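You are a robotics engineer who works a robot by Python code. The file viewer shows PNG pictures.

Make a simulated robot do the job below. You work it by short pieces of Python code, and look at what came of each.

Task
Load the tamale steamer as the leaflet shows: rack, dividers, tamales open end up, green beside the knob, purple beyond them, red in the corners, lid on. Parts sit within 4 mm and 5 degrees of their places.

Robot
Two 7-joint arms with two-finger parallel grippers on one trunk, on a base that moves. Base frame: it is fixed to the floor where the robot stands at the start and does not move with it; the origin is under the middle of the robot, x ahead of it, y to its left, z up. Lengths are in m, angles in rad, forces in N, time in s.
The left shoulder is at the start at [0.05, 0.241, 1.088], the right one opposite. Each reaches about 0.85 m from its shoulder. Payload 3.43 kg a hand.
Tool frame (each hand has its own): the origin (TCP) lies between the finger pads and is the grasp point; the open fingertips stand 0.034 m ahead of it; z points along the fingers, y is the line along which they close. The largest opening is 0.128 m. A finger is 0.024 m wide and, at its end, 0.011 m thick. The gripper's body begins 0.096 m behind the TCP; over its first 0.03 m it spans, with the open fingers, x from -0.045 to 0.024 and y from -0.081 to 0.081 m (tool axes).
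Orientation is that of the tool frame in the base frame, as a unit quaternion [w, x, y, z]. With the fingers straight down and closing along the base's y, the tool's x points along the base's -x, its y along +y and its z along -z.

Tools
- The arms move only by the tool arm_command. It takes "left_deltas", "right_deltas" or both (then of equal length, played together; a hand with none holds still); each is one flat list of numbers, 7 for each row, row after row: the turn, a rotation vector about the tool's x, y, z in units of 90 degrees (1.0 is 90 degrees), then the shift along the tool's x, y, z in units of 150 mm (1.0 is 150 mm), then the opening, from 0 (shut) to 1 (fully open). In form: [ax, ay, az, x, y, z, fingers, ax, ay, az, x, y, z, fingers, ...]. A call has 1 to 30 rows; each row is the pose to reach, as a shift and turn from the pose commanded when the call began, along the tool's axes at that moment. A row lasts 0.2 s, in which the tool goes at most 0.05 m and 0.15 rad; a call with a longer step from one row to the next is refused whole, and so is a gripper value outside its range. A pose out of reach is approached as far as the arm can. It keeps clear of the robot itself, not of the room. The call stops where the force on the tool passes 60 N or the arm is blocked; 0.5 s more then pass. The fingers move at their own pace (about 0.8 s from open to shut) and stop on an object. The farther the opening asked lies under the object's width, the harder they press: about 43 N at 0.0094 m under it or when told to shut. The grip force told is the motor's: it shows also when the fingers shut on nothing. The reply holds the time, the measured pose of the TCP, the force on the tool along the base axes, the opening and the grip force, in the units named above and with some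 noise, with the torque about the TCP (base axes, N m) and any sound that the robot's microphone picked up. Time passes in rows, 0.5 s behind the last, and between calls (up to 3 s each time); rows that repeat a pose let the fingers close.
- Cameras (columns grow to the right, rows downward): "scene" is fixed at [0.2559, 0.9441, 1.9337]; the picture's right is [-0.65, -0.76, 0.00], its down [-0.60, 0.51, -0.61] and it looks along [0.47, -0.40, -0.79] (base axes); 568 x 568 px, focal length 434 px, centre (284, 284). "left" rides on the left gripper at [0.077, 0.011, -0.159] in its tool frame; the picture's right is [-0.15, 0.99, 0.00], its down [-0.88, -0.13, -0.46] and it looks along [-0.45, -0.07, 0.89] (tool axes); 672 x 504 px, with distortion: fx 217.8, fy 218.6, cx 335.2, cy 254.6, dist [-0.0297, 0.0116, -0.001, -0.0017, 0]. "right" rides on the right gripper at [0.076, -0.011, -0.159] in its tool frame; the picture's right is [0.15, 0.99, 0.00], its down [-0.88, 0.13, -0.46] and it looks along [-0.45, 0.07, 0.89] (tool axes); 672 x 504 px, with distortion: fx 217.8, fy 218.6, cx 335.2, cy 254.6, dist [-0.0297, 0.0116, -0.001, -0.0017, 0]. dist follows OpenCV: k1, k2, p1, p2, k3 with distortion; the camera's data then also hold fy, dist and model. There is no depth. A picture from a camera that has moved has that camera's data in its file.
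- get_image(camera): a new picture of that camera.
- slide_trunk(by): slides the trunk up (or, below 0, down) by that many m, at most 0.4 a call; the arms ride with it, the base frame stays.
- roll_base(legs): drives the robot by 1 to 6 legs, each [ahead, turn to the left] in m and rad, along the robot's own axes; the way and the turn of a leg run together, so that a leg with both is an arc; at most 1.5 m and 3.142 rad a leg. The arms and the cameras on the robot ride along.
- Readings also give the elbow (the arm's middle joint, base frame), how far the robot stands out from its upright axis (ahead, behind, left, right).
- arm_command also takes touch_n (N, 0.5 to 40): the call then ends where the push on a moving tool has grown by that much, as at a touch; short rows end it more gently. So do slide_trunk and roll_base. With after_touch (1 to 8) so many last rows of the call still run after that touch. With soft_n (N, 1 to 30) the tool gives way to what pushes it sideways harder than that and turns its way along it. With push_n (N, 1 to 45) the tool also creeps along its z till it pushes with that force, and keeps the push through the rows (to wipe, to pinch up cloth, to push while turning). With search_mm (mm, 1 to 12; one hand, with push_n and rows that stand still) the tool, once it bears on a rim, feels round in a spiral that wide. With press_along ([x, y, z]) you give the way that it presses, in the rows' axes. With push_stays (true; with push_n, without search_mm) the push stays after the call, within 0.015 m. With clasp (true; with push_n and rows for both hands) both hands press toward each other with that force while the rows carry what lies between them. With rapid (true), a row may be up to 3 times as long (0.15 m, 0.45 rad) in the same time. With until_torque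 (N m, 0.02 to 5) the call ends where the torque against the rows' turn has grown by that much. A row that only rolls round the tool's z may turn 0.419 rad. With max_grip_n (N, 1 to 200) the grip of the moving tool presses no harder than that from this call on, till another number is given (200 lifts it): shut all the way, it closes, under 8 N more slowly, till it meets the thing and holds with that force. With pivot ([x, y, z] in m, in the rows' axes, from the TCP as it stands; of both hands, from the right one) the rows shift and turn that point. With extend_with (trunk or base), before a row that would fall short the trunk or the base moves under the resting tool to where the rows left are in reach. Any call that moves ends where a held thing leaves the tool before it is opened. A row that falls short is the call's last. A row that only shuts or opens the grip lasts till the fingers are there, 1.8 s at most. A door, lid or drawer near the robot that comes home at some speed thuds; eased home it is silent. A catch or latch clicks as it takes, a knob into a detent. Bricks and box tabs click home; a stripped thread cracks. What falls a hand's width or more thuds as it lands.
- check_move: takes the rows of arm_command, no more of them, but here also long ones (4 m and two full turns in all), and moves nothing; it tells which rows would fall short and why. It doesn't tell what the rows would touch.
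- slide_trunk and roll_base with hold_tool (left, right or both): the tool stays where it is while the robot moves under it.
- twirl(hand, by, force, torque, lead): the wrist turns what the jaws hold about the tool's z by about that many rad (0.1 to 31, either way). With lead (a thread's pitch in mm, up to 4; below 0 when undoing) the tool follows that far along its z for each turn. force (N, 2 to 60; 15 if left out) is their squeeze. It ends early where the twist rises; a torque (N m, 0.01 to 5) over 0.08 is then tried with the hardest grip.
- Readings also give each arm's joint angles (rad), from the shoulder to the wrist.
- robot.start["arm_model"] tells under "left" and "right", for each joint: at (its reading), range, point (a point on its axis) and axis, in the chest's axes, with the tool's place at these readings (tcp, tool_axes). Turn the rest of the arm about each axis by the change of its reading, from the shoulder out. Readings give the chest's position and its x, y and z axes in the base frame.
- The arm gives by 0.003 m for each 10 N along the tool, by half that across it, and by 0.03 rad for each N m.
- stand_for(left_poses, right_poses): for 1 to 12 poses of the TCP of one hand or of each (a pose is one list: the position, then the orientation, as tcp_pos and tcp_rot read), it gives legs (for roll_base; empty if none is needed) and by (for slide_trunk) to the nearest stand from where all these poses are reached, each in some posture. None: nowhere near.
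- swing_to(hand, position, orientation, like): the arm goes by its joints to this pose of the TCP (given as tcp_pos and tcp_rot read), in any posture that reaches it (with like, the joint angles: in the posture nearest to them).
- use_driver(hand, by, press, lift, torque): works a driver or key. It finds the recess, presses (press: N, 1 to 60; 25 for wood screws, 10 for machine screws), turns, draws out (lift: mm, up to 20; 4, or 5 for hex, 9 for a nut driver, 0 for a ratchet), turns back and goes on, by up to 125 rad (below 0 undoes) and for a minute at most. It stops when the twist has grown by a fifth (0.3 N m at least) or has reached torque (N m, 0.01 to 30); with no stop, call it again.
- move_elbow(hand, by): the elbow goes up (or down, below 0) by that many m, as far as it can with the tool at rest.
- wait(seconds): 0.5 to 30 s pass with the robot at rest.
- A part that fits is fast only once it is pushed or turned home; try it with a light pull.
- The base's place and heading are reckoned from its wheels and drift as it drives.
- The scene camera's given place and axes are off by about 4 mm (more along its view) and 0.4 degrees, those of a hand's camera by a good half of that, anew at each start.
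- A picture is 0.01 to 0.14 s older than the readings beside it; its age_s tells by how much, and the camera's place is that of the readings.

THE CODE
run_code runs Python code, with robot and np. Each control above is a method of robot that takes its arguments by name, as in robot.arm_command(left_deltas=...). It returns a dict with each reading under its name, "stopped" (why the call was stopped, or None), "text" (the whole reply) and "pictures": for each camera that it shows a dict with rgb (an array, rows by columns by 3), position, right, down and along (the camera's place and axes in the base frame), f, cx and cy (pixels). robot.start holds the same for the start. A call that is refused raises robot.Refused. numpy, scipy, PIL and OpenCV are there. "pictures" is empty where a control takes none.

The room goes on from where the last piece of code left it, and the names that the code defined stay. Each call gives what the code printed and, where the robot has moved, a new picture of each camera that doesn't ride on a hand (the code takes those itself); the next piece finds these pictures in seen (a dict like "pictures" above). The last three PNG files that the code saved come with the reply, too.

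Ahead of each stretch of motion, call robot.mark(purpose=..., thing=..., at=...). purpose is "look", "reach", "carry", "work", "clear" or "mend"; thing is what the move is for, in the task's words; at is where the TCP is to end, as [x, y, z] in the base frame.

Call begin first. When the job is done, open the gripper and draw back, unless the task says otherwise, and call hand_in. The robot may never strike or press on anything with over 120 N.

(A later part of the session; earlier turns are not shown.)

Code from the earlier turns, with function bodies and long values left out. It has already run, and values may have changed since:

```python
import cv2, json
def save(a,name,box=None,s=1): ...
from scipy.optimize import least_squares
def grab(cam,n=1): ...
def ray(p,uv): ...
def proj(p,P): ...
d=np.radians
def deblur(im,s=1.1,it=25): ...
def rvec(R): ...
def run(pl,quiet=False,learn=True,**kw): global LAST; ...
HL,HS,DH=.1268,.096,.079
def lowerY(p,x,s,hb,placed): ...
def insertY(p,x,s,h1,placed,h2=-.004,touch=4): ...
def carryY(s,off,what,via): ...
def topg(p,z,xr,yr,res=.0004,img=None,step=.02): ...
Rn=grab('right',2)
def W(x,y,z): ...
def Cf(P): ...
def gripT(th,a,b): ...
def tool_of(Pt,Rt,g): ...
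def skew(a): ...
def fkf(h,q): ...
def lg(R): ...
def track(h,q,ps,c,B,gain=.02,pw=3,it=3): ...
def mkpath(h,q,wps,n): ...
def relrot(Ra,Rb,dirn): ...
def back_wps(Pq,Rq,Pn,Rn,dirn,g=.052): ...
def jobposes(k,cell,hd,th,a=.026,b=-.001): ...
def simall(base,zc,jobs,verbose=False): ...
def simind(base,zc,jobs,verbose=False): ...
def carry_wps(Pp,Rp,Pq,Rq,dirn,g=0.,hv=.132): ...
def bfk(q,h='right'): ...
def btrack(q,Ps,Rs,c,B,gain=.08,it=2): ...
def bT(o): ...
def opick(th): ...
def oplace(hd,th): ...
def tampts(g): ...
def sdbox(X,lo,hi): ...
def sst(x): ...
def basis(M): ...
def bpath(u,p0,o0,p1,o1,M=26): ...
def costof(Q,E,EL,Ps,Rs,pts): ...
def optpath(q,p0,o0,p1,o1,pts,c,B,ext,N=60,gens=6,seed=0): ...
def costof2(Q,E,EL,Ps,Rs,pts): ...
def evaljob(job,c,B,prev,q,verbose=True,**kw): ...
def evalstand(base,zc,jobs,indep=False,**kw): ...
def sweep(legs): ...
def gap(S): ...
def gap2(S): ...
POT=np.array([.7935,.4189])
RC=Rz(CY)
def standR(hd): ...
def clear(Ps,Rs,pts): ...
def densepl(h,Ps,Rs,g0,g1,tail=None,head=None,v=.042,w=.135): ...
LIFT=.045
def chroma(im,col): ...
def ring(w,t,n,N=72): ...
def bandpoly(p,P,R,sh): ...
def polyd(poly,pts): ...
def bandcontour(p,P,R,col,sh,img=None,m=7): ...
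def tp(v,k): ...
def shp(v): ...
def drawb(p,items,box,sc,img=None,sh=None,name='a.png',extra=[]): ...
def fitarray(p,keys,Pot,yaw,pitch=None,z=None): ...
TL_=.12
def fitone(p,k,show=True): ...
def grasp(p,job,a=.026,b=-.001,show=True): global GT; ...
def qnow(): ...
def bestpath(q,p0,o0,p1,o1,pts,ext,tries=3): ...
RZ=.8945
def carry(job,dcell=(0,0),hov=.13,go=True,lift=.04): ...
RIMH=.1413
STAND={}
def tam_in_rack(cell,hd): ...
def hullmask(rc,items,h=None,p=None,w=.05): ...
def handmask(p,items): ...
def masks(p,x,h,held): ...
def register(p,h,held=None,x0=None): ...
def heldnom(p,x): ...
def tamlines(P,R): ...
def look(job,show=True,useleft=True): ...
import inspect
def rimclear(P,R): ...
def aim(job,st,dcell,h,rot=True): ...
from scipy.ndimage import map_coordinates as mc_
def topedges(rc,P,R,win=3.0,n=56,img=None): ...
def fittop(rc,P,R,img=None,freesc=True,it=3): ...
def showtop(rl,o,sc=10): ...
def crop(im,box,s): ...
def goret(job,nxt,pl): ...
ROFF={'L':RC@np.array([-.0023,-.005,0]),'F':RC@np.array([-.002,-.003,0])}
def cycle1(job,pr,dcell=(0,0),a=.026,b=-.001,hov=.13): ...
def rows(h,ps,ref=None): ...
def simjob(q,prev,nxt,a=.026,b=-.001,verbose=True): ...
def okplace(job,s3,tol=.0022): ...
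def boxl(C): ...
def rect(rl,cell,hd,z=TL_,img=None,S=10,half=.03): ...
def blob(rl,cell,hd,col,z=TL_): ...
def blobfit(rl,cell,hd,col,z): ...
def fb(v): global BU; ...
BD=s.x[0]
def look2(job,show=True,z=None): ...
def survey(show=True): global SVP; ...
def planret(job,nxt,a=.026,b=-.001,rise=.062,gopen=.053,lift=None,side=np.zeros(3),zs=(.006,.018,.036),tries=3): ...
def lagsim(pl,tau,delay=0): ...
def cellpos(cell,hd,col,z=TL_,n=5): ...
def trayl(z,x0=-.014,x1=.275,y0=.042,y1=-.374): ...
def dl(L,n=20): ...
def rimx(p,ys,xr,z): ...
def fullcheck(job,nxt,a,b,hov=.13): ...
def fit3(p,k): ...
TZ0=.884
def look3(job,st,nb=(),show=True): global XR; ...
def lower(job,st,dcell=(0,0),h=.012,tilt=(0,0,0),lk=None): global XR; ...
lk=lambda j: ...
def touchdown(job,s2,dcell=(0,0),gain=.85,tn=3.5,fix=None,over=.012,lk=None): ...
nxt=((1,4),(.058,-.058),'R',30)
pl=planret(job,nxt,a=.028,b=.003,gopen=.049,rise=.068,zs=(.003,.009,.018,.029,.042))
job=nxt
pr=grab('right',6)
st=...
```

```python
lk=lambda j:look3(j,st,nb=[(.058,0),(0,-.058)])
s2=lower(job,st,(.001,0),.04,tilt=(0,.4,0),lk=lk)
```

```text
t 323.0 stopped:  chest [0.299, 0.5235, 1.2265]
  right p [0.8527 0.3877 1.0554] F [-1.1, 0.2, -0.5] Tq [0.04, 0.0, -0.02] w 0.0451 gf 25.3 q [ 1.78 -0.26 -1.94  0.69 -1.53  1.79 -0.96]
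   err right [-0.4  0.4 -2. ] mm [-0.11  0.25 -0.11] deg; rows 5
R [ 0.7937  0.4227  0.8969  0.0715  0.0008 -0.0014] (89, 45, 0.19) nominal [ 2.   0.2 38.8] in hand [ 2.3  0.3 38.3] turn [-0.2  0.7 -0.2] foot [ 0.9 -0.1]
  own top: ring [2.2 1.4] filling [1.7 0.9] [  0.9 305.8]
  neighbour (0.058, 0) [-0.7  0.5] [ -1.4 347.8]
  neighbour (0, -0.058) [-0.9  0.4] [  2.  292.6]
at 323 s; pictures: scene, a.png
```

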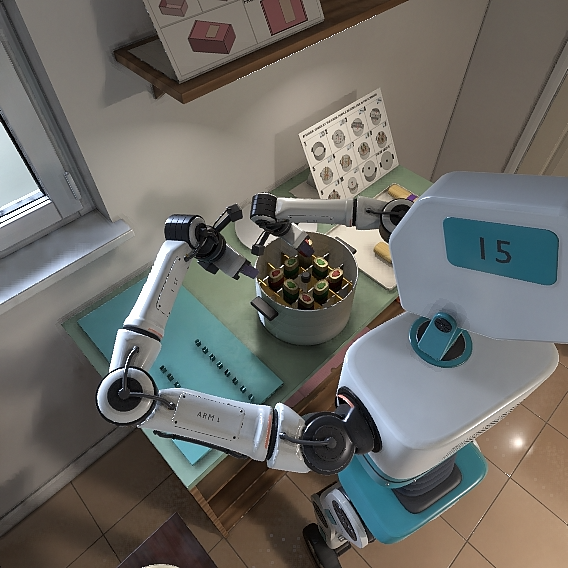

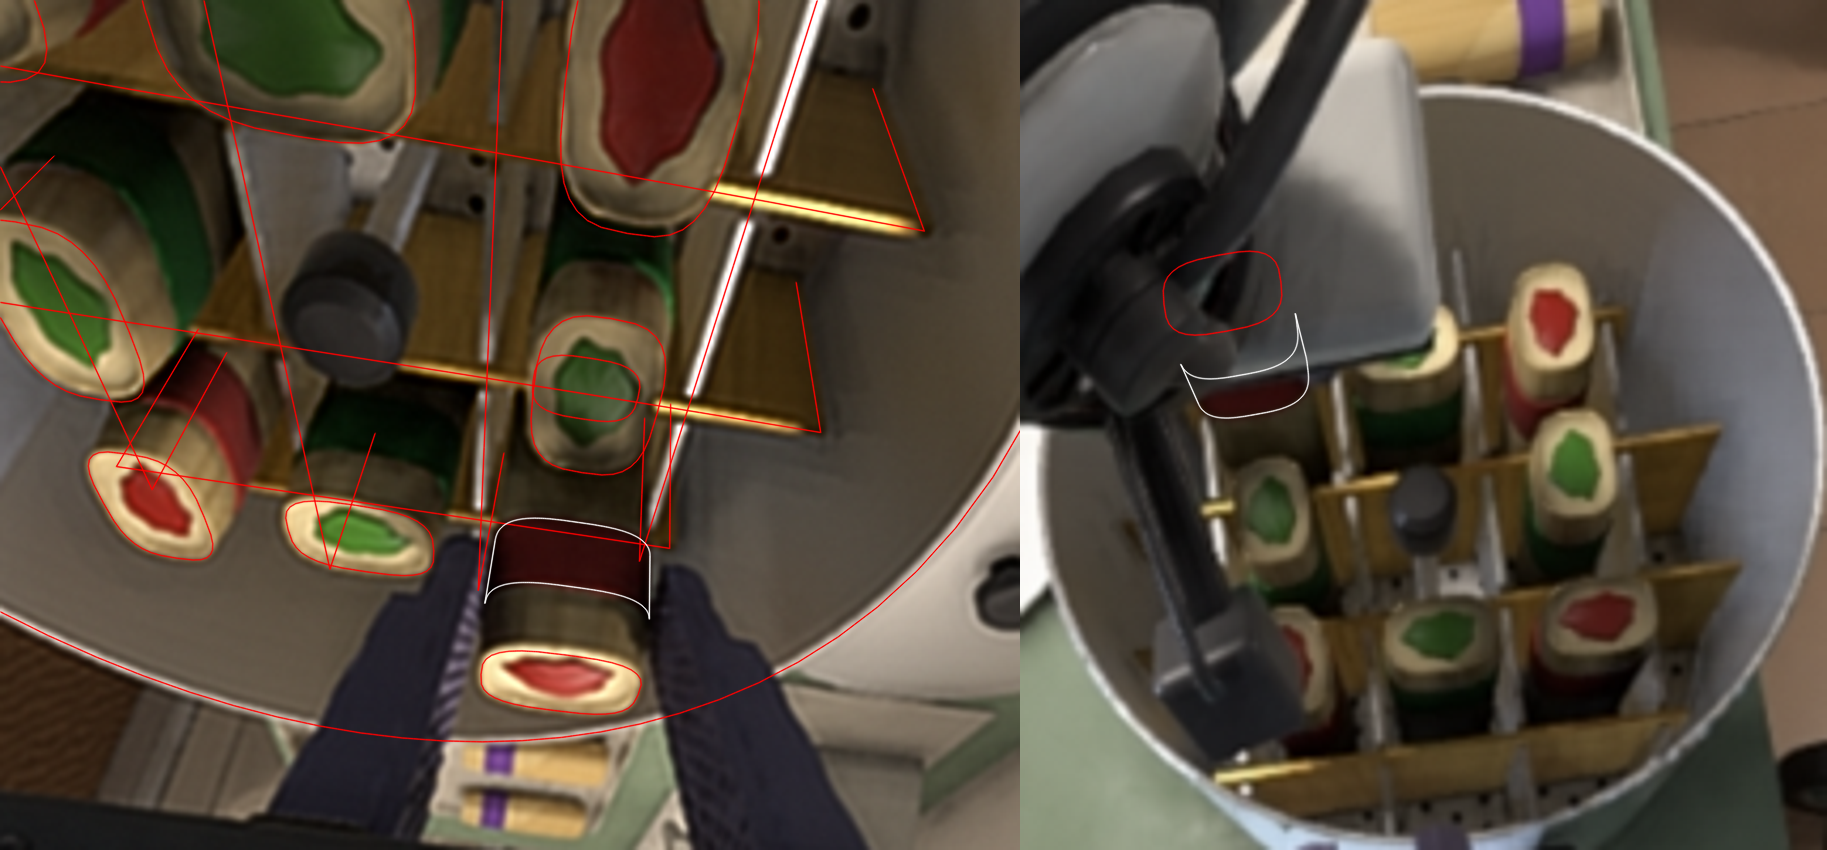

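```python
s3=touchdown(job,s2,(.001,0),gain=.9,fix=(.0022,.0002,0),tn=4.5,over=.01,lk=lk)
```

```text
t 326.0 stopped: stopped in row 13 (right hand): the force on the tool changed by as much as was asked; the chest [0.2989, 0.5236, 1.2265]
  right p [0.8529 0.3874 1.0161] F [-0.2, 0.1, 0.6] Tq [0.02, -0.05, 0.04] w 0.0451 gf 25.2 q [ 1.72 -0.25 -1.97  0.72 -1.56  1.74 -0.91]
   err right [0.9 0.4 0. ] mm [-0.11  0.1  -0.06] deg; rows 14
R [ 0.793   0.4231  0.8957  0.0731 -0.      0.0002] (69, 40, 0.24) nominal [ 0.1  0.2 -0.1] in hand [ 0.3  0.3 -0.5] turn [-0.1  0.7 -0.2] foot [-1.1  0. ]
  own top: ring [0.1 1.3] filling [-0.2  0.9] [  0.2 317.4]
  neighbour (0.058, 0) [-0.7  0.7] [  0.5 357.3]
  neighbour (0, -0.058) [-2.1  0.7] [ -7.1 258.7]
at 326 s; pictures: scene, a.png
```

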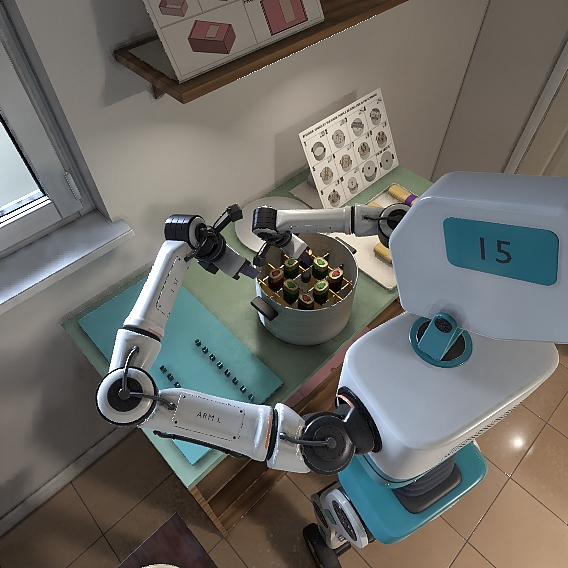

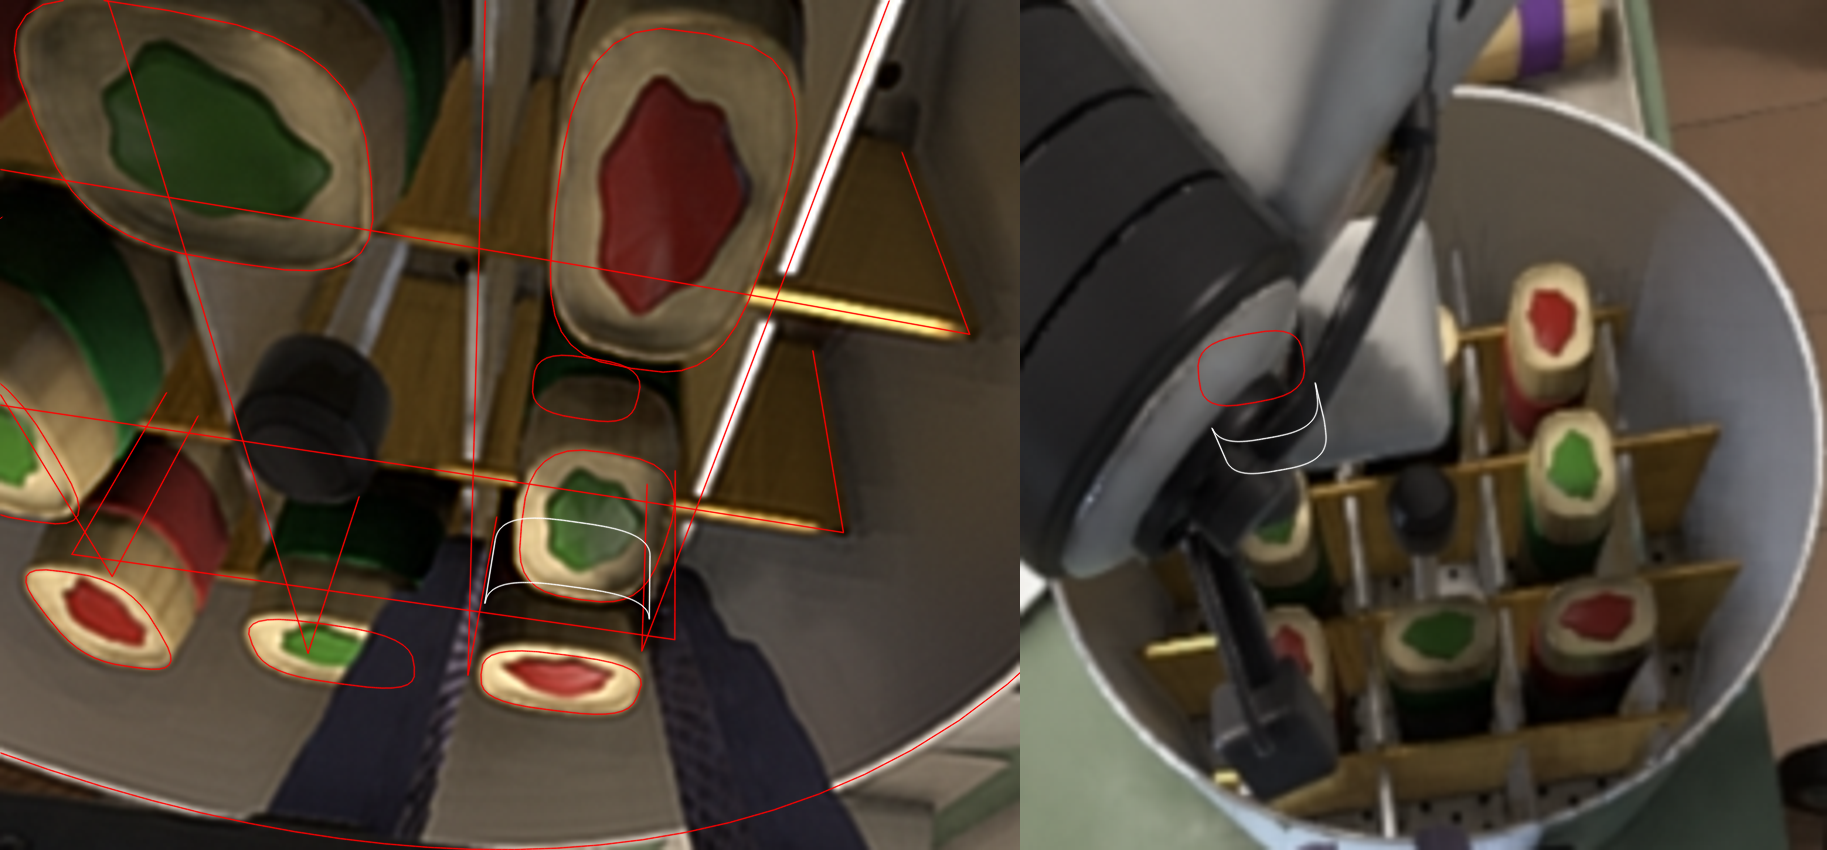

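```python
def gam(im): 
    im=np.clip(im,0,255);lo,hi=np.percentile(im,.5),np.percentile(im,99.5);return np.clip((im-lo)/(hi-lo),0,1)*255
a=deblur(Rn['rgb'],it=15)
save(np.vstack([np.hstack([crop(gam(a[215:285,170:250]),(0,0,80,70),10),crop(gam(a[230:300,245:325]),(0,0,80,70),10)]),np.hstack([crop(gam(a[170:240,340:420]),(0,0,80,70),10),crop(gam(a[190:260,425:505]),(0,0,80,70),10)])]),'a.png')
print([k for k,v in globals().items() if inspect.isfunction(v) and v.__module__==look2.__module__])
```

```text
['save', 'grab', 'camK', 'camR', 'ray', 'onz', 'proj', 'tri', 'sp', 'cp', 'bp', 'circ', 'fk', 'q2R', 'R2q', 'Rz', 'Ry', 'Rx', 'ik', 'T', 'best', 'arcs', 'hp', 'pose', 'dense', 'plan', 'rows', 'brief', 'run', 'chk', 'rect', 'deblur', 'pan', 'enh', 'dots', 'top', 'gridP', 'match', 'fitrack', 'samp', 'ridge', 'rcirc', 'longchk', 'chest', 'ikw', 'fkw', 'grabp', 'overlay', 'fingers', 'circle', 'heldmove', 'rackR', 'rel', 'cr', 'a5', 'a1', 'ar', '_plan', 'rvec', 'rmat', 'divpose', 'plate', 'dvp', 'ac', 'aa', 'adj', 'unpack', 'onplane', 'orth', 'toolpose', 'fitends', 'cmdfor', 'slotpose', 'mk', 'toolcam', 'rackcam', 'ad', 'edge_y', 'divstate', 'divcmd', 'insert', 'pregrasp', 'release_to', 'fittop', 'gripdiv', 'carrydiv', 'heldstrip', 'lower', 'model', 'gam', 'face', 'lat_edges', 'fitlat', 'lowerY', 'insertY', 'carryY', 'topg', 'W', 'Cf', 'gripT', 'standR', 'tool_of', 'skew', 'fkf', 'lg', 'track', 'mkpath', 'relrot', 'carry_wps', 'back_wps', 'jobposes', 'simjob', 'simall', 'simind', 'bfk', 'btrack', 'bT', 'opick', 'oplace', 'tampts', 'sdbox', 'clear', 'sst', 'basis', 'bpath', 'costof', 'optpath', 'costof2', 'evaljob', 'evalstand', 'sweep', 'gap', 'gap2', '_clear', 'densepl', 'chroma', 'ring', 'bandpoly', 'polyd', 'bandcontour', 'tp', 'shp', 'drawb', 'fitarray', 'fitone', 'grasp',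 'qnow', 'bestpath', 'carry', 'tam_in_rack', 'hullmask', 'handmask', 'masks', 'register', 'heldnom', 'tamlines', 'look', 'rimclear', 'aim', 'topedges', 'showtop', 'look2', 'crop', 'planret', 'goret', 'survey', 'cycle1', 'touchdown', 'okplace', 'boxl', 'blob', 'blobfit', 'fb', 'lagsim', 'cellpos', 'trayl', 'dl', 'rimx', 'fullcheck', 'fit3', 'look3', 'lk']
at 326 s; pictures: a.png
```

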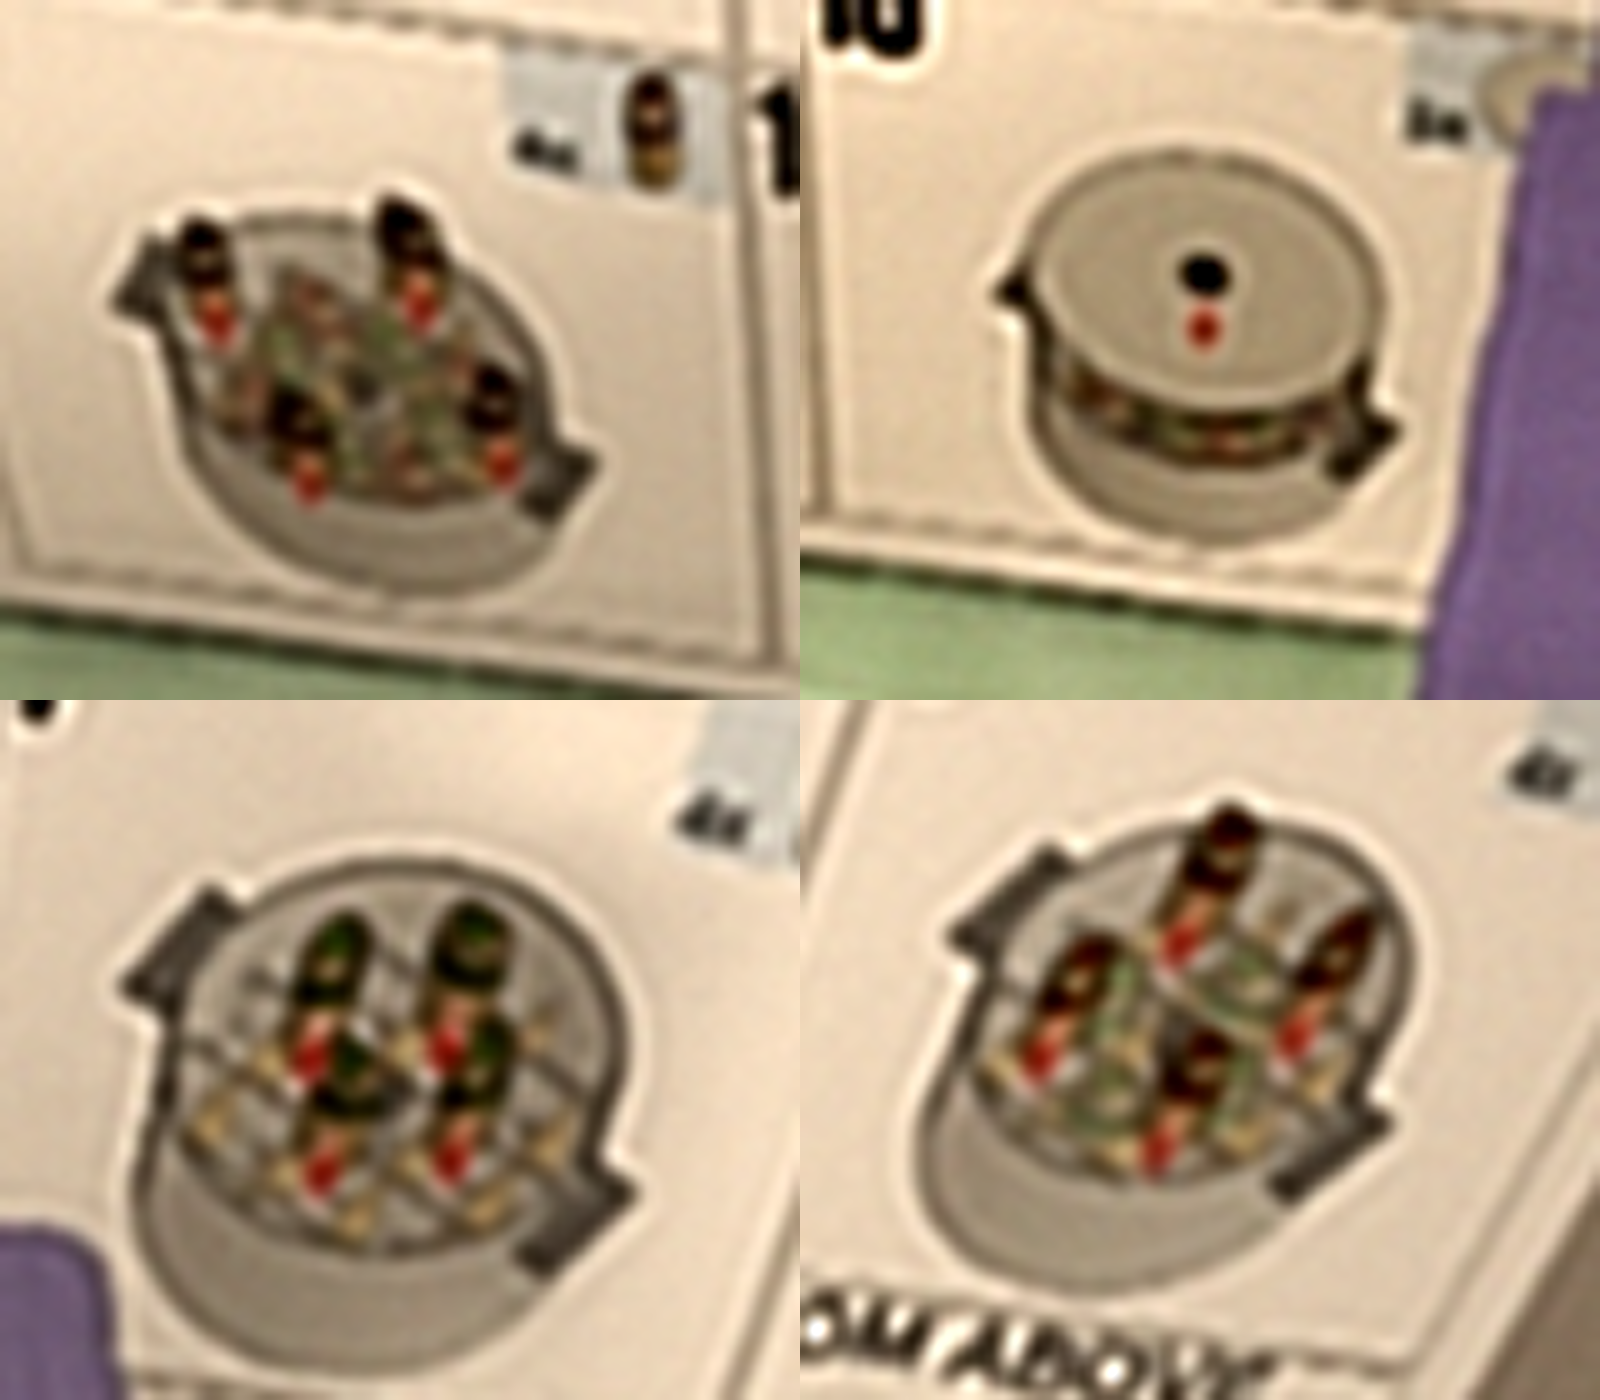

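```python
LO_=np.r_[POT,0]+RC@np.array([.225,-.5,.865]);LU=RC@np.array([0,-1,0.]);LV=RC@np.array([.56,0,.83]);LV/=np.linalg.norm(LV);LN=np.cross(LU,LV)
def onleaf(p,uv):
    dd=np.ravel(ray(p,[uv]));t=(LO_-p['position'])@LN/(dd@LN);Q=p['position']+t*dd-LO_;return np.array([Q@LU,Q@LV])
def panel(p,uv,img=None,half=.045,n=360):
    c=onleaf(p,uv);a=(np.arange(n)+.5)/n*2*half-half;A,B_=np.meshgrid(a,a)
    Q=LO_+(c[0]+A)[...,None]*LU+(c[1]-B_)[...,None]*LV;u=proj(p,Q.reshape(-1,3)).reshape(n,n,2).astype(np.float32)
    return cv2.remap(np.float32(p['rgb'] if img is None else img),u[...,0],u[...,1],cv2.INTER_CUBIC)
img=deblur(Rn['rgb'],it=8)
PN={7:panel(Rn,(378,211),img),8:panel(Rn,(462,226),img),9:panel(Rn,(205,255),img),5:panel(Rn,(194,184),img),6:panel(Rn,(288,198),img)}
save(np.hstack([gam(PN[k]) for k in (6,7,8,9)]),'a.png')
```

```text
at 326 s; pictures: a.png
```

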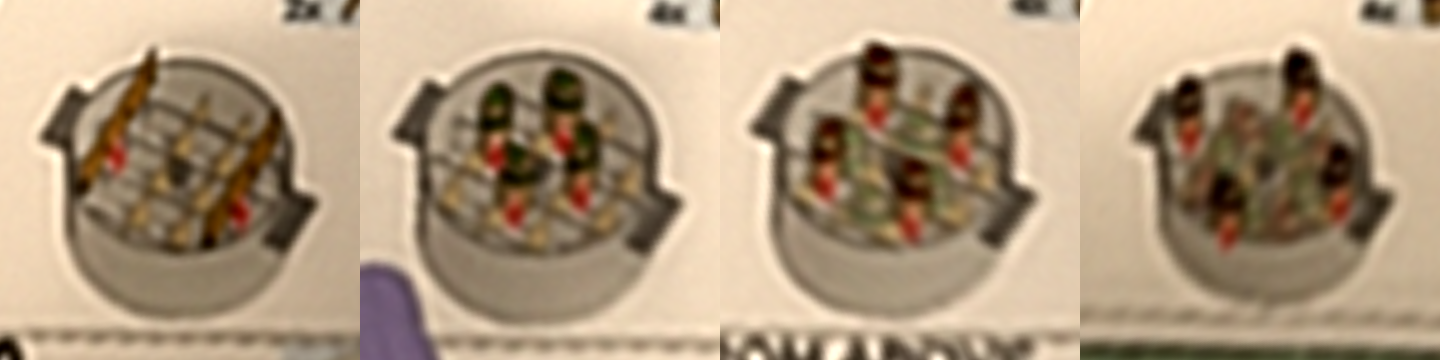

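```python
from scipy.ndimage import gaussian_filter,maximum_filter
def arrows(im,n):
    s=np.log(np.maximum(im[...,0],5)+20)-np.log(np.maximum(.5*(im[...,1]+im[...,2]),5)+20);s=gaussian_filter(im[...,0]-1.25*im[...,1],2)
    pk=np.argwhere((maximum_filter(s,25)==s));pk=pk[np.argsort(-s[pk[:,0],pk[:,1]])][:n];o=[]
    for y,x in pk:
        w=np.maximum(s[y-16:y+17,x-14:x+15]-.5*s[y,x],0);yy,xx=np.mgrid[y-16:y+17,x-14:x+15];o.append([(w*xx).sum()/w.sum(),(w*yy).sum()/w.sum()])
    o=np.array(o);c=o.mean(0);return o[np.argsort(np.arctan2(o[:,1]-c[1],o[:,0]-c[0]))]
def gnorm(im): g=np.log(im[...,1].clip(5,255));return np.float32(gaussian_filter(g,1.5)-gaussian_filter(g,40))
def align(ref,im,A0):
    m=np.zeros(ref.shape[:2],np.uint8);cv2.ellipse(m,(182,188),(128,146),0,0,360,1,-1);cv2.circle(m,(58,115),38,1,-1);cv2.circle(m,(292,220),42,1,-1)
    cv2.ellipse(m,(182,152),(104,98),0,0,360,0,-1);m[:95]=0;m[:150,85:270]=0;m[255:,:70]=0
    ys,xs=np.nonzero(m[::2,::2]);ys=ys*2;xs=xs*2;a=gnorm(ref)[ys,xs];g=gnorm(im)
    def f(v):
        X=(xs-180)/100;Y=(ys-180)/100;b=mc_(g,[180+v[3]*X+v[4]*Y+v[5],180+v[0]*X+v[1]*Y+v[2]],order=1,mode='nearest');return (b-b.mean())/b.std()-(a-a.mean())/a.std()
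    best_=None
    for sx in (90,95,100):
        s=least_squares(f,[sx,0,A0[0],0,sx,A0[1]],loss='soft_l1',f_scale=.5,diff_step=None,jac=lambda v:np.array([(f(v+e)-f(v-e)) for e in np.eye(6)*.5]).T)
        if best_ is None or s.cost<best_.cost: best_=s
    v=best_.x;return np.array([[v[0],v[1]],[v[3],v[4]]])/100,np.array([v[2],v[5]]),best_.cost/len(xs)
def radius(PN,offs={8:(0,-4),9:(6,-4),6:(-2,2)}):
    a7=arrows(PN[7],4);res={7:a7}
    for k in (8,9,6):
        if k not in PN: continue
        M,t,c=align(PN[7],PN[k],offs[k]);a=arrows(PN[k],2 if k==6 else 4);res[k]=(np.linalg.inv(M)@(a-180-t).T).T+180
        print(k,np.round(M.ravel(),3),np.round(t,1),round(c,3),np.round(res[k],1).tolist())
    print(7,np.round(a7,1).tolist())
    return res
res=radius(PN)
d7=[res[7][2]-res[7][0],res[7][3]-res[7][1]];a8=res[8];d9=[res[9][2]-res[9][0],res[9][3]-res[9][1]]
print('d7',np.round(d7,1),'d9',np.round(d9,1),'8 sides',np.round([a8[1]-a8[0],a8[2]-a8[3],a8[2]-a8[1],a8[3]-a8[0]],1))
```

```text
8 [ 0.993 -0.025 -0.001  0.983] [-4.7 -5.7] 0.018 [[158.8, 118.9], [244.1, 159.8], [196.0, 232.8], [109.5, 191.7]]
9 [0.884 0.061 0.011 0.869] [ 6.3 -2.5] 0.062 [[96.3, 135.1], [225.9, 104.1], [260.4, 212.6], [131.6, 246.1]]
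6 [0.947 0.027 0.001 0.954] [1.3 1.3] 0.036 [[111.9, 153.9], [240.7, 213.0]]
7 [[135.4, 156.6], [202.5, 140.9], [220.2, 196.9], [154.0, 213.5]]
d7 [[ 84.8  40.3]
 [-48.5  72.6]] d9 [[164.   77.5]
 [-94.3 142. ]] 8 sides [[ 85.3  40.9]
 [ 86.5  41.1]
 [-48.1  73. ]
 [-49.3  72.8]]
at 326 s; pictures: none, as the robot has not moved
```

```python
RP=.112
def fingerpts(g):
    o=[]
    for s in np.arange(0,.1,.002):
        tk=.0113 if s<.041 else .0165;hw=.012+max(0,s-.02)*.04
        for x in np.linspace(-hw,hw,7):
            for y in (g/2,g/2+tk/2,g/2+tk): o+=[[x,y,.034-s],[x,-y,.034-s]]
    return np.array(o)
def nbclear(cell,hd,th,g,a=.026,b=-.001):
    Pq,Rq=tool_of(W(*cell,RZ+TL_),standR(hd),gripT(d(th),a,b));Q=(fingerpts(g)@Rq.T+Pq-np.r_[POT,RZ])@RC;o={}
    for c_,h_ in {**STAND,(.058,-.058):'R'}.items():
        Pw,Rw=tam_in_rack(c_,h_);X=(Q-Pw)@Rw;rg=ring(.046,.032,3.1,64)
        dd=np.linalg.norm(X[:,None,1:]-rg[None],axis=2).min(1);ins=(abs(X[:,1]/.023)**3.1+abs(X[:,2]/.016)**3.1)<1;dd=np.where(ins,-dd,dd)
        v=np.where(X[:,0]>0,np.where(ins,np.maximum(dd,-X[:,0]),dd),np.hypot(np.maximum(dd,0),X[:,0]));o[c_]=round(float(v.min()*1000),1)
    wl=np.hypot(.1363-np.hypot(Q[:,0],Q[:,1]),np.maximum(Q[:,2]-RIMH,0)).min()
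    return {k:v for k,v in o.items() if v<12},'wall %.1f low %.1f'%(wl*1000,(Q[:,2].min()-DH)*1000)
for th in (20,33,38,42,45):
    print(th,nbclear((RP,0),'F',th,.0453),nbclear((RP,0),'F',th,.053))
job=((1,4),(.058,-.058),'R',30);q0=qnow()
for nx in [((0,1),(RP,0),'F',38),((0,1),(RP,0),'F',42),((0,1),(0,RP),'L',38),((0,1),(0,RP),'L',42),((1,5),(0,RP),'L',36),((1,5),(RP,0),'F',36),((1,3),(RP,0),'F',36),((1,3),(0,RP),'L',36),((1,5),(0,-RP),'R',26),((1,3),(0,-RP),'R',26),((1,3),(0,-RP),'R',30),((0,4),(-RP,0),'B',19)]: simjob(q0,job,nx)
```

```text
20 ({}, 'wall 7.5 low 10.9') ({}, 'wall 6.4 low 10.9')
33 ({(0.058, 0): 9.3, (0.058, 0.058): 7.7, (0.058, -0.058): 7.1}, 'wall 8.6 low 8.5') ({(0.058, 0): 11.4, (0.058, 0.058): 6.7, (0.058, -0.058): 4.2}, 'wall 7.6 low 8.5')
38 ({(0.058, 0): 5.8, (0.058, 0.058): 4.0, (0.058, -0.058): 5.1}, 'wall 9.2 low 7.6') ({(0.058, 0): 8.3, (0.058, 0.058): 2.9, (0.058, -0.058): 1.7}, 'wall 8.1 low 7.6')
42 ({(0.058, 0): 3.2, (0.058, 0.058): 1.1, (0.058, -0.058): 3.8}, 'wall 9.7 low 7.0') ({(0.058, 0): 6.1, (0.058, 0.058): 0.8, (0.058, -0.058): 0.4}, 'wall 8.7 low 7.0')
45 ({(0.058, 0): 1.5, (0.058, 0.058): -0.6, (0.058, -0.058): 3.3}, 'wall 10.2 low 6.5') ({(0.058, 0): 4.7, (0.058, 0.058): -1.3, (0.058, -0.058): -0.9}, 'wall 9.1 low 6.5')
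((0, 1), (0.112, 0), 'F', 38) ret 4.02 m 0.00 | carry 2.31 m 0.26 cl 0.008 | body at pick 0.095 [ 1.8  0.3 -1.9  1.6 -2.   1.  -1.8]
((0, 1), (0.112, 0), 'F', 42) ret 1.33 m 0.12 | carry 2.29 m 0.27 cl 0.008 | body at pick 0.096 [ 1.7  0.3 -1.9  1.7 -2.2  1.1 -1.8]
((0, 1), (0, 0.112), 'L', 38) ret 4.02 m 0.00 | carry 2.20 m 0.26 cl 0.007 | body at pick 0.095 [ 1.6  0.3 -1.7  1.4 -1.   1.   2.2]
((0, 1), (0, 0.112), 'L', 42) ret 1.33 m 0.12 | carry 2.18 m 0.28 cl 0.007 | body at pick 0.096 [ 1.5  0.4 -1.5  1.4 -1.1  1.1  2.2]
((1, 5), (0, 0.112), 'L', 36) ret 1.54 m 0.11 | carry 2.41 m 0.46 cl 0.007 | body at pick 0.029 [ 1.6  0.3 -1.6  1.4 -1.1  1.1  2.2]
((1, 5), (0.112, 0), 'F', 36) ret 1.54 m 0.11 | carry 2.43 m 0.46 cl 0.008 | body at pick 0.029 [ 1.7  0.3 -1.8  1.6 -2.1  1.1 -1.9]
((1, 3), (0.112, 0), 'F', 36) ret 1.15 m 0.18 | carry 2.32 m 0.67 cl 0.008 | body at pick 0.029 [ 1.7  0.3 -1.8  1.6 -2.   1.1 -1.9]
((1, 3), (0, 0.112), 'L', 36) ret 1.15 m 0.18 | carry 2.25 m 0.65 cl 0.007 | body at pick 0.029 [ 1.6  0.3 -1.6  1.4 -1.1  1.1  2.3]
((1, 5), (0, -0.112), 'R', 26) ret 1.58 m 0.12 | carry 2.70 m 0.21 cl 0.007 | body at pick 0.006 [ 1.9  0.1 -2.   1.3 -1.4  1.6 -0.7]
((1, 3), (0, -0.112), 'R', 26) ret 1.21 m 0.18 | carry 2.23 m 0.26 cl 0.007 | body at pick 0.006 [ 1.9  0.1 -2.1  1.3 -1.4  1.6 -0.7]
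((1, 3), (0, -0.112), 'R', 30) ret 1.21 m 0.18 | carry 2.77 m 0.13 cl 0.007 | body at pick 0.015 [ 1.8  0.1 -2.   1.3 -1.5  1.7 -0.7]
((0, 4), (-0.112, 0), 'B', 19) ret 1.34 m 0.18 | carry 2.62 m 0.21 cl 0.008 | body at pick 0.094 [ 1.8  0.2 -1.9  1.5 -1.   1.6  0.9]
at 326 s; pictures: none, as the robot has not moved
```

```python
nxt=((0,4),(-RP,0),'B',19)
pl=planret(job,nxt,a=.03,b=0,gopen=.049,rise=.068,zs=(.003,.009,.018,.029,.042))
if pl: goret(job,nxt,pl);job=nxt;sv=survey();pr=grab('right',6);fitone(pr,job[0]);fit3(pr,job[0])
```

```text
path cost 1.39 margin 0.17 clear 0.023 dense 0.021 rows 20 [ 1.2  1.6 -2.   1.4 -2.4 -0.6  0.7]
opened to 0.0497 [0.0, -0.1, 0.9]
t 332.6 stopped:  chest [0.3, 0.5241, 1.2263]
  right p [ 0.6957 -0.1222  0.9405] F [1.0, 0.5, 0.5] Tq [0.0, -0.04, 0.0] w 0.0525 gf 0.0 q [ 1.31  1.56 -2.04  1.39 -2.37 -0.56  0.71]
   err right [-0.6 -1.1  0.4] mm [-0.23 -0.11  0.15] deg; rows 25
L [ 0.7917  0.4212  0.8935  0.0725 -0.      0.0013] (185, 78, 0.2)
green (0, -0.058) ring [0.5 0.2] yaw 1.6  filling [0.1 0.3] ang 0.3 area 298
green (-0.058, 0) ring [0.5 0.5] yaw -0.2  filling [0.3 0.6] ang 0.7 area 291
green (0.058, 0) ring [-0.8 -0.5] yaw -1.7  filling [-0.7 -0.1] ang -0.1 area 335
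green (0, 0.058) ring [ 0.9 -0.4] yaw -5.2  filling [-0.1 -0.9] ang 0.7 area 303
red (0.058, 0.058) ring [-0.3  0.8] yaw 0.2  filling [-0.2  0.9] ang 0.1 area 335
red (-0.058, 0.058) ring [-0.   0.8] yaw -2.0  filling [-0.8  1.2] ang -0.3 area 288
red (-0.058, -0.058) ring [ 0.5 -0.1] yaw 0.4  filling [ 0.3 -0.3] ang -2.6 area 281
red (0.058, -0.058) ring [-0.8  1.2] yaw 1.2  filling [-1.   1.3] ang -1.0 area 323
tamale (0, 4) off [-3.6  0.4  0. ] yaw 0.0005 res 0.3 113
(0, 4) dz 4.1 dx -7.5 dy 0.6 [15.5 11.8  8.2  4.9  2.6  2.2  3.6]
at 333 s; pictures: scene, l.png, r.png
```

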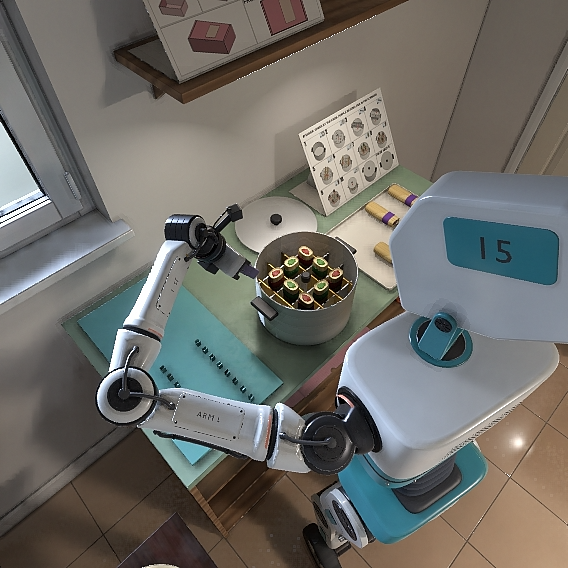

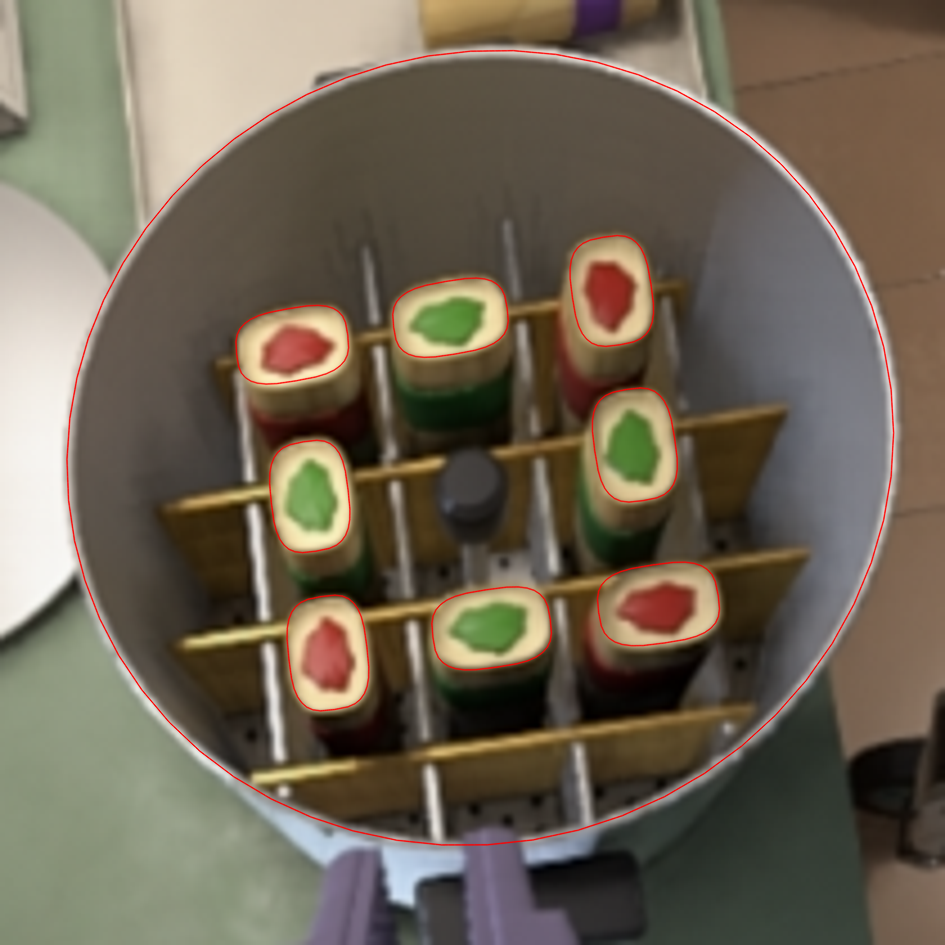

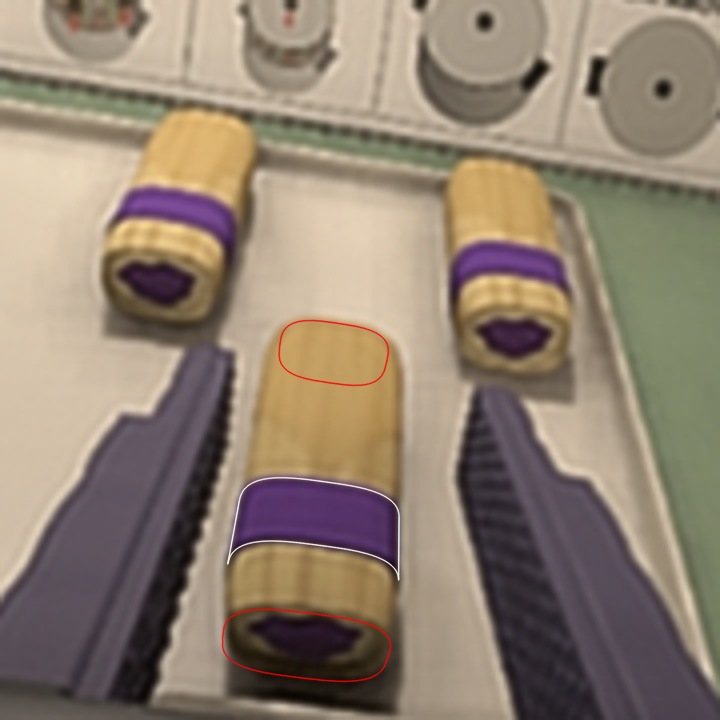

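```python
TZ=.882
try: st=cycle1(job,pr,(0,0),a=.03,b=0,hov=.15)
finally: TZ=TZ0
```

```text
tamale (0, 4) off [-1.8  0.2 -2. ] yaw 0.001 res 0.45 113
t 334.8 stopped:  chest [0.3, 0.5241, 1.2262]
  right p [ 0.6938 -0.1213  0.8932] F [0.3, 0.0, -0.3] Tq [0.01, 0.0, 0.01] w 0.0453 gf 25.2 q [ 1.17  1.44 -2.09  1.26 -2.15 -0.7   0.56]
   err right [-1.  -1.6  1.6] mm [0.21 0.18 0.04] deg; rows 6
path cost 2.32 margin 0.17 clear 0.010 [ 2.1  0.2 -1.8  1.3 -0.8  1.8  0.9]
t 339.2 stopped:  chest [0.2985, 0.5233, 1.2273]
  right p [0.6912 0.411  1.1652] F [0.0, -0.2, -1.2] Tq [0.02, -0.02, 0.02] w 0.0452 gf 25.6 q [ 2.07  0.2  -1.78  1.32 -0.82  1.82  0.86]
   err right [-0.7 -0.2 -1.4] mm [-0.05 -0.11  0.21] deg; rows 19
reg R [ 0.7959   0.41682  0.89717  0.07046 -0.0003   0.00015] (131, 57, 0.12) L [ 0.7916   0.42114  0.8936   0.07259 -0.00041  0.00106] (180, 63, 0.21)
tamale top vs place: nominal [ -1.6   0.2 146.6] seen [  0.5   0.3 148.4] mm  turn [ 0.1 -1.1  0.5] views 2 res 2.41
at 339 s; pictures: scene, a.png
```

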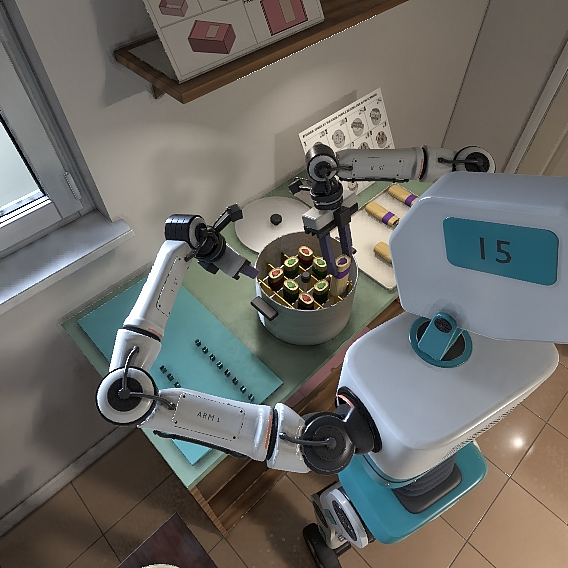

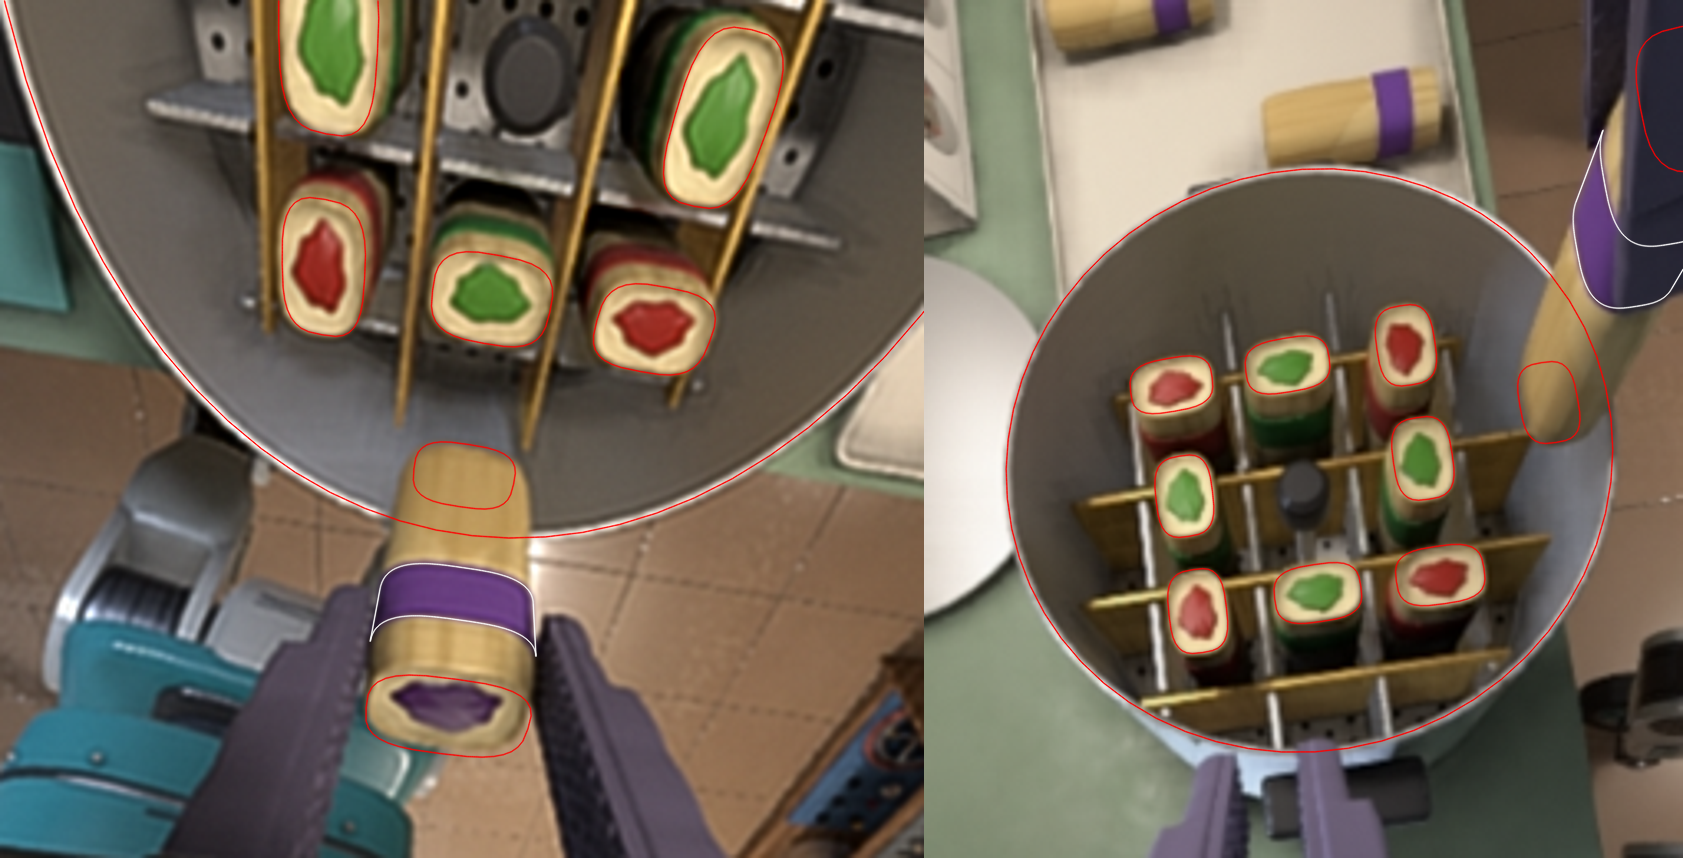

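```python
st=look(job,useleft=False)
```

```text
reg R [ 0.7959   0.41683  0.89718  0.07055 -0.00031  0.00016] (131, 57, 0.12) L [ 0.7916   0.42113  0.89359  0.07264 -0.00044  0.00106] (181, 63, 0.2)
tamale top vs place: nominal [ -1.6   0.2 146.6] seen [  2.6   0.7 150.9] mm  turn [ 0.1 -0.7  0.5] views 1 res 0.89
at 339 s; pictures: a.png
```

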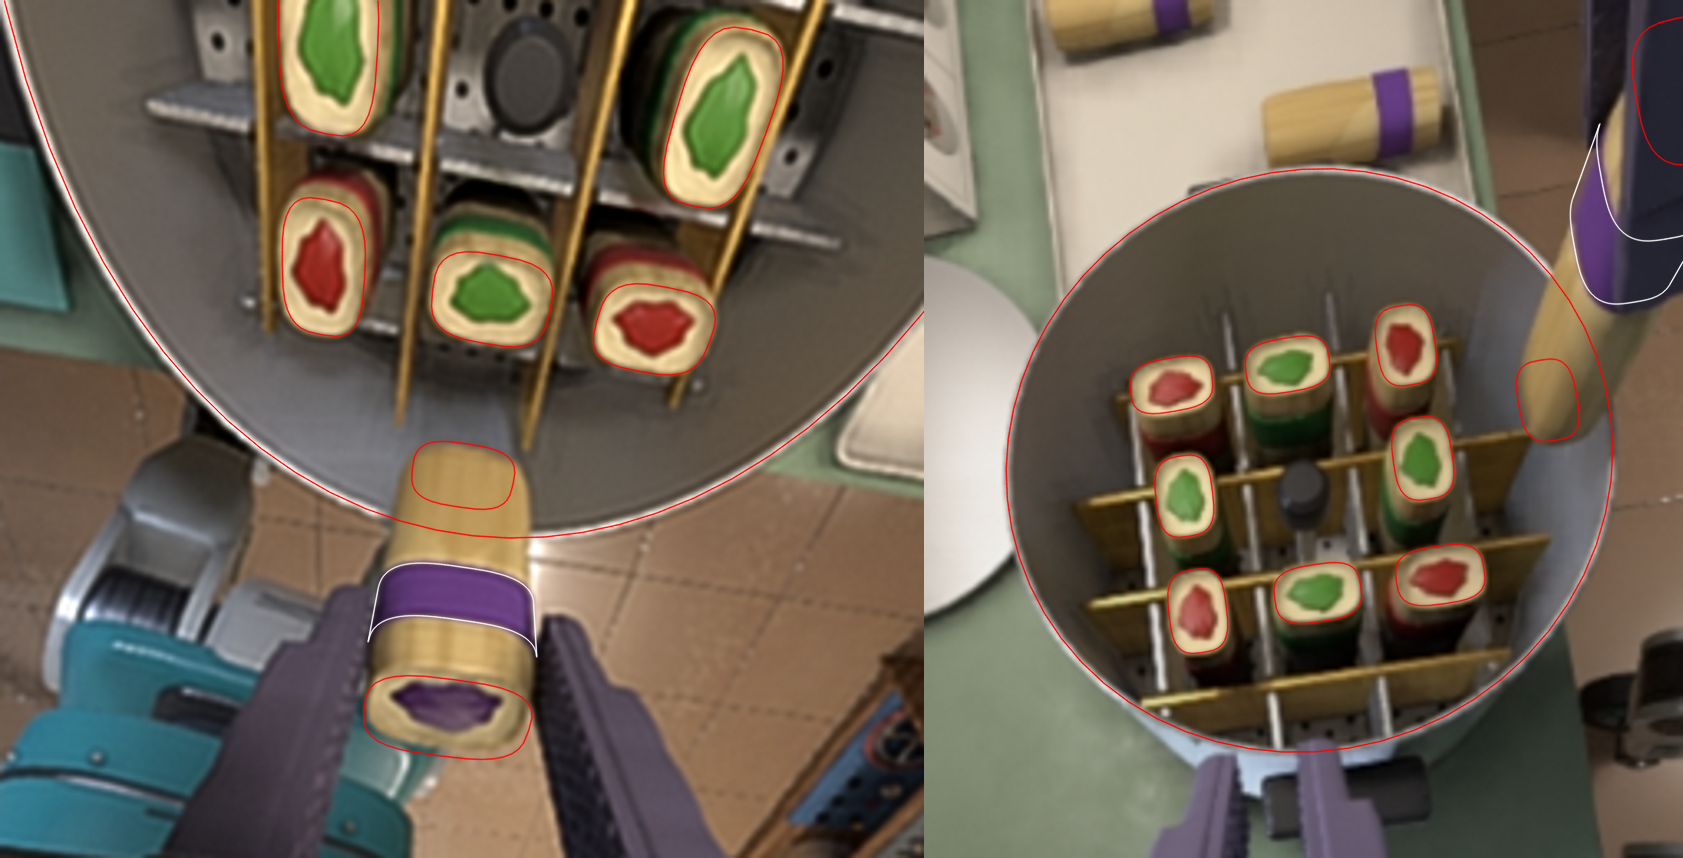

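```python
st['P']=st['P0']+[.0012,0,0];st['R']=st['R0']
print(np.degrees(rvec(st['R0']@tam_in_rack(job[1],'B')[1].T)),blobfit(st['rr'],job[1],'B','purple',st['P0'][2]-BD))
lk=lambda j:look3(j,st,nb=[(-.058,0),(-.058,-.058),(-.058,.058)])
s2=lower(job,st,(0,0),.012,lk=lk)
```

```text
[ 0.02295 -0.14312  0.4765 ] (array([0.00153, 0.00058]), np.float64(-1.2376626309044598), 318.48)
t 340.9 stopped:  chest [0.2988, 0.5242, 1.2267]
  right p [0.6936 0.4116 1.0322] F [0.0, 0.6, -0.5] Tq [0.01, -0.01, 0.05] w 0.0452 gf 25.6 q [ 1.88  0.21 -1.9   1.45 -0.97  1.57  0.89]
   err right [1.6 0.8 0.8] mm [-0.24 -0.   -0.03] deg; rows 7
R [ 0.7969  0.4171  0.8983  0.0706 -0.002   0.0007] (100, 42, 0.19) nominal [-0.6  0.7 13.9] in hand [ 0.6  0.7 13.9] turn [-0.2  0.1 -0.1] foot [0.4 0.3]
  own top: ring [3.2 0.7] filling [2.2 1. ] [  0.2 281.4]
  neighbour (-0.058, 0) [0.9 0.6] [  1.5 326.3]
  neighbour (-0.058, -0.058) [ 0.8 -0.1] [ -2.5 311.5]
  neighbour (-0.058, 0.058) [0. 1.] [ -3.5 316.4]
at 341 s; pictures: scene, a.png
```

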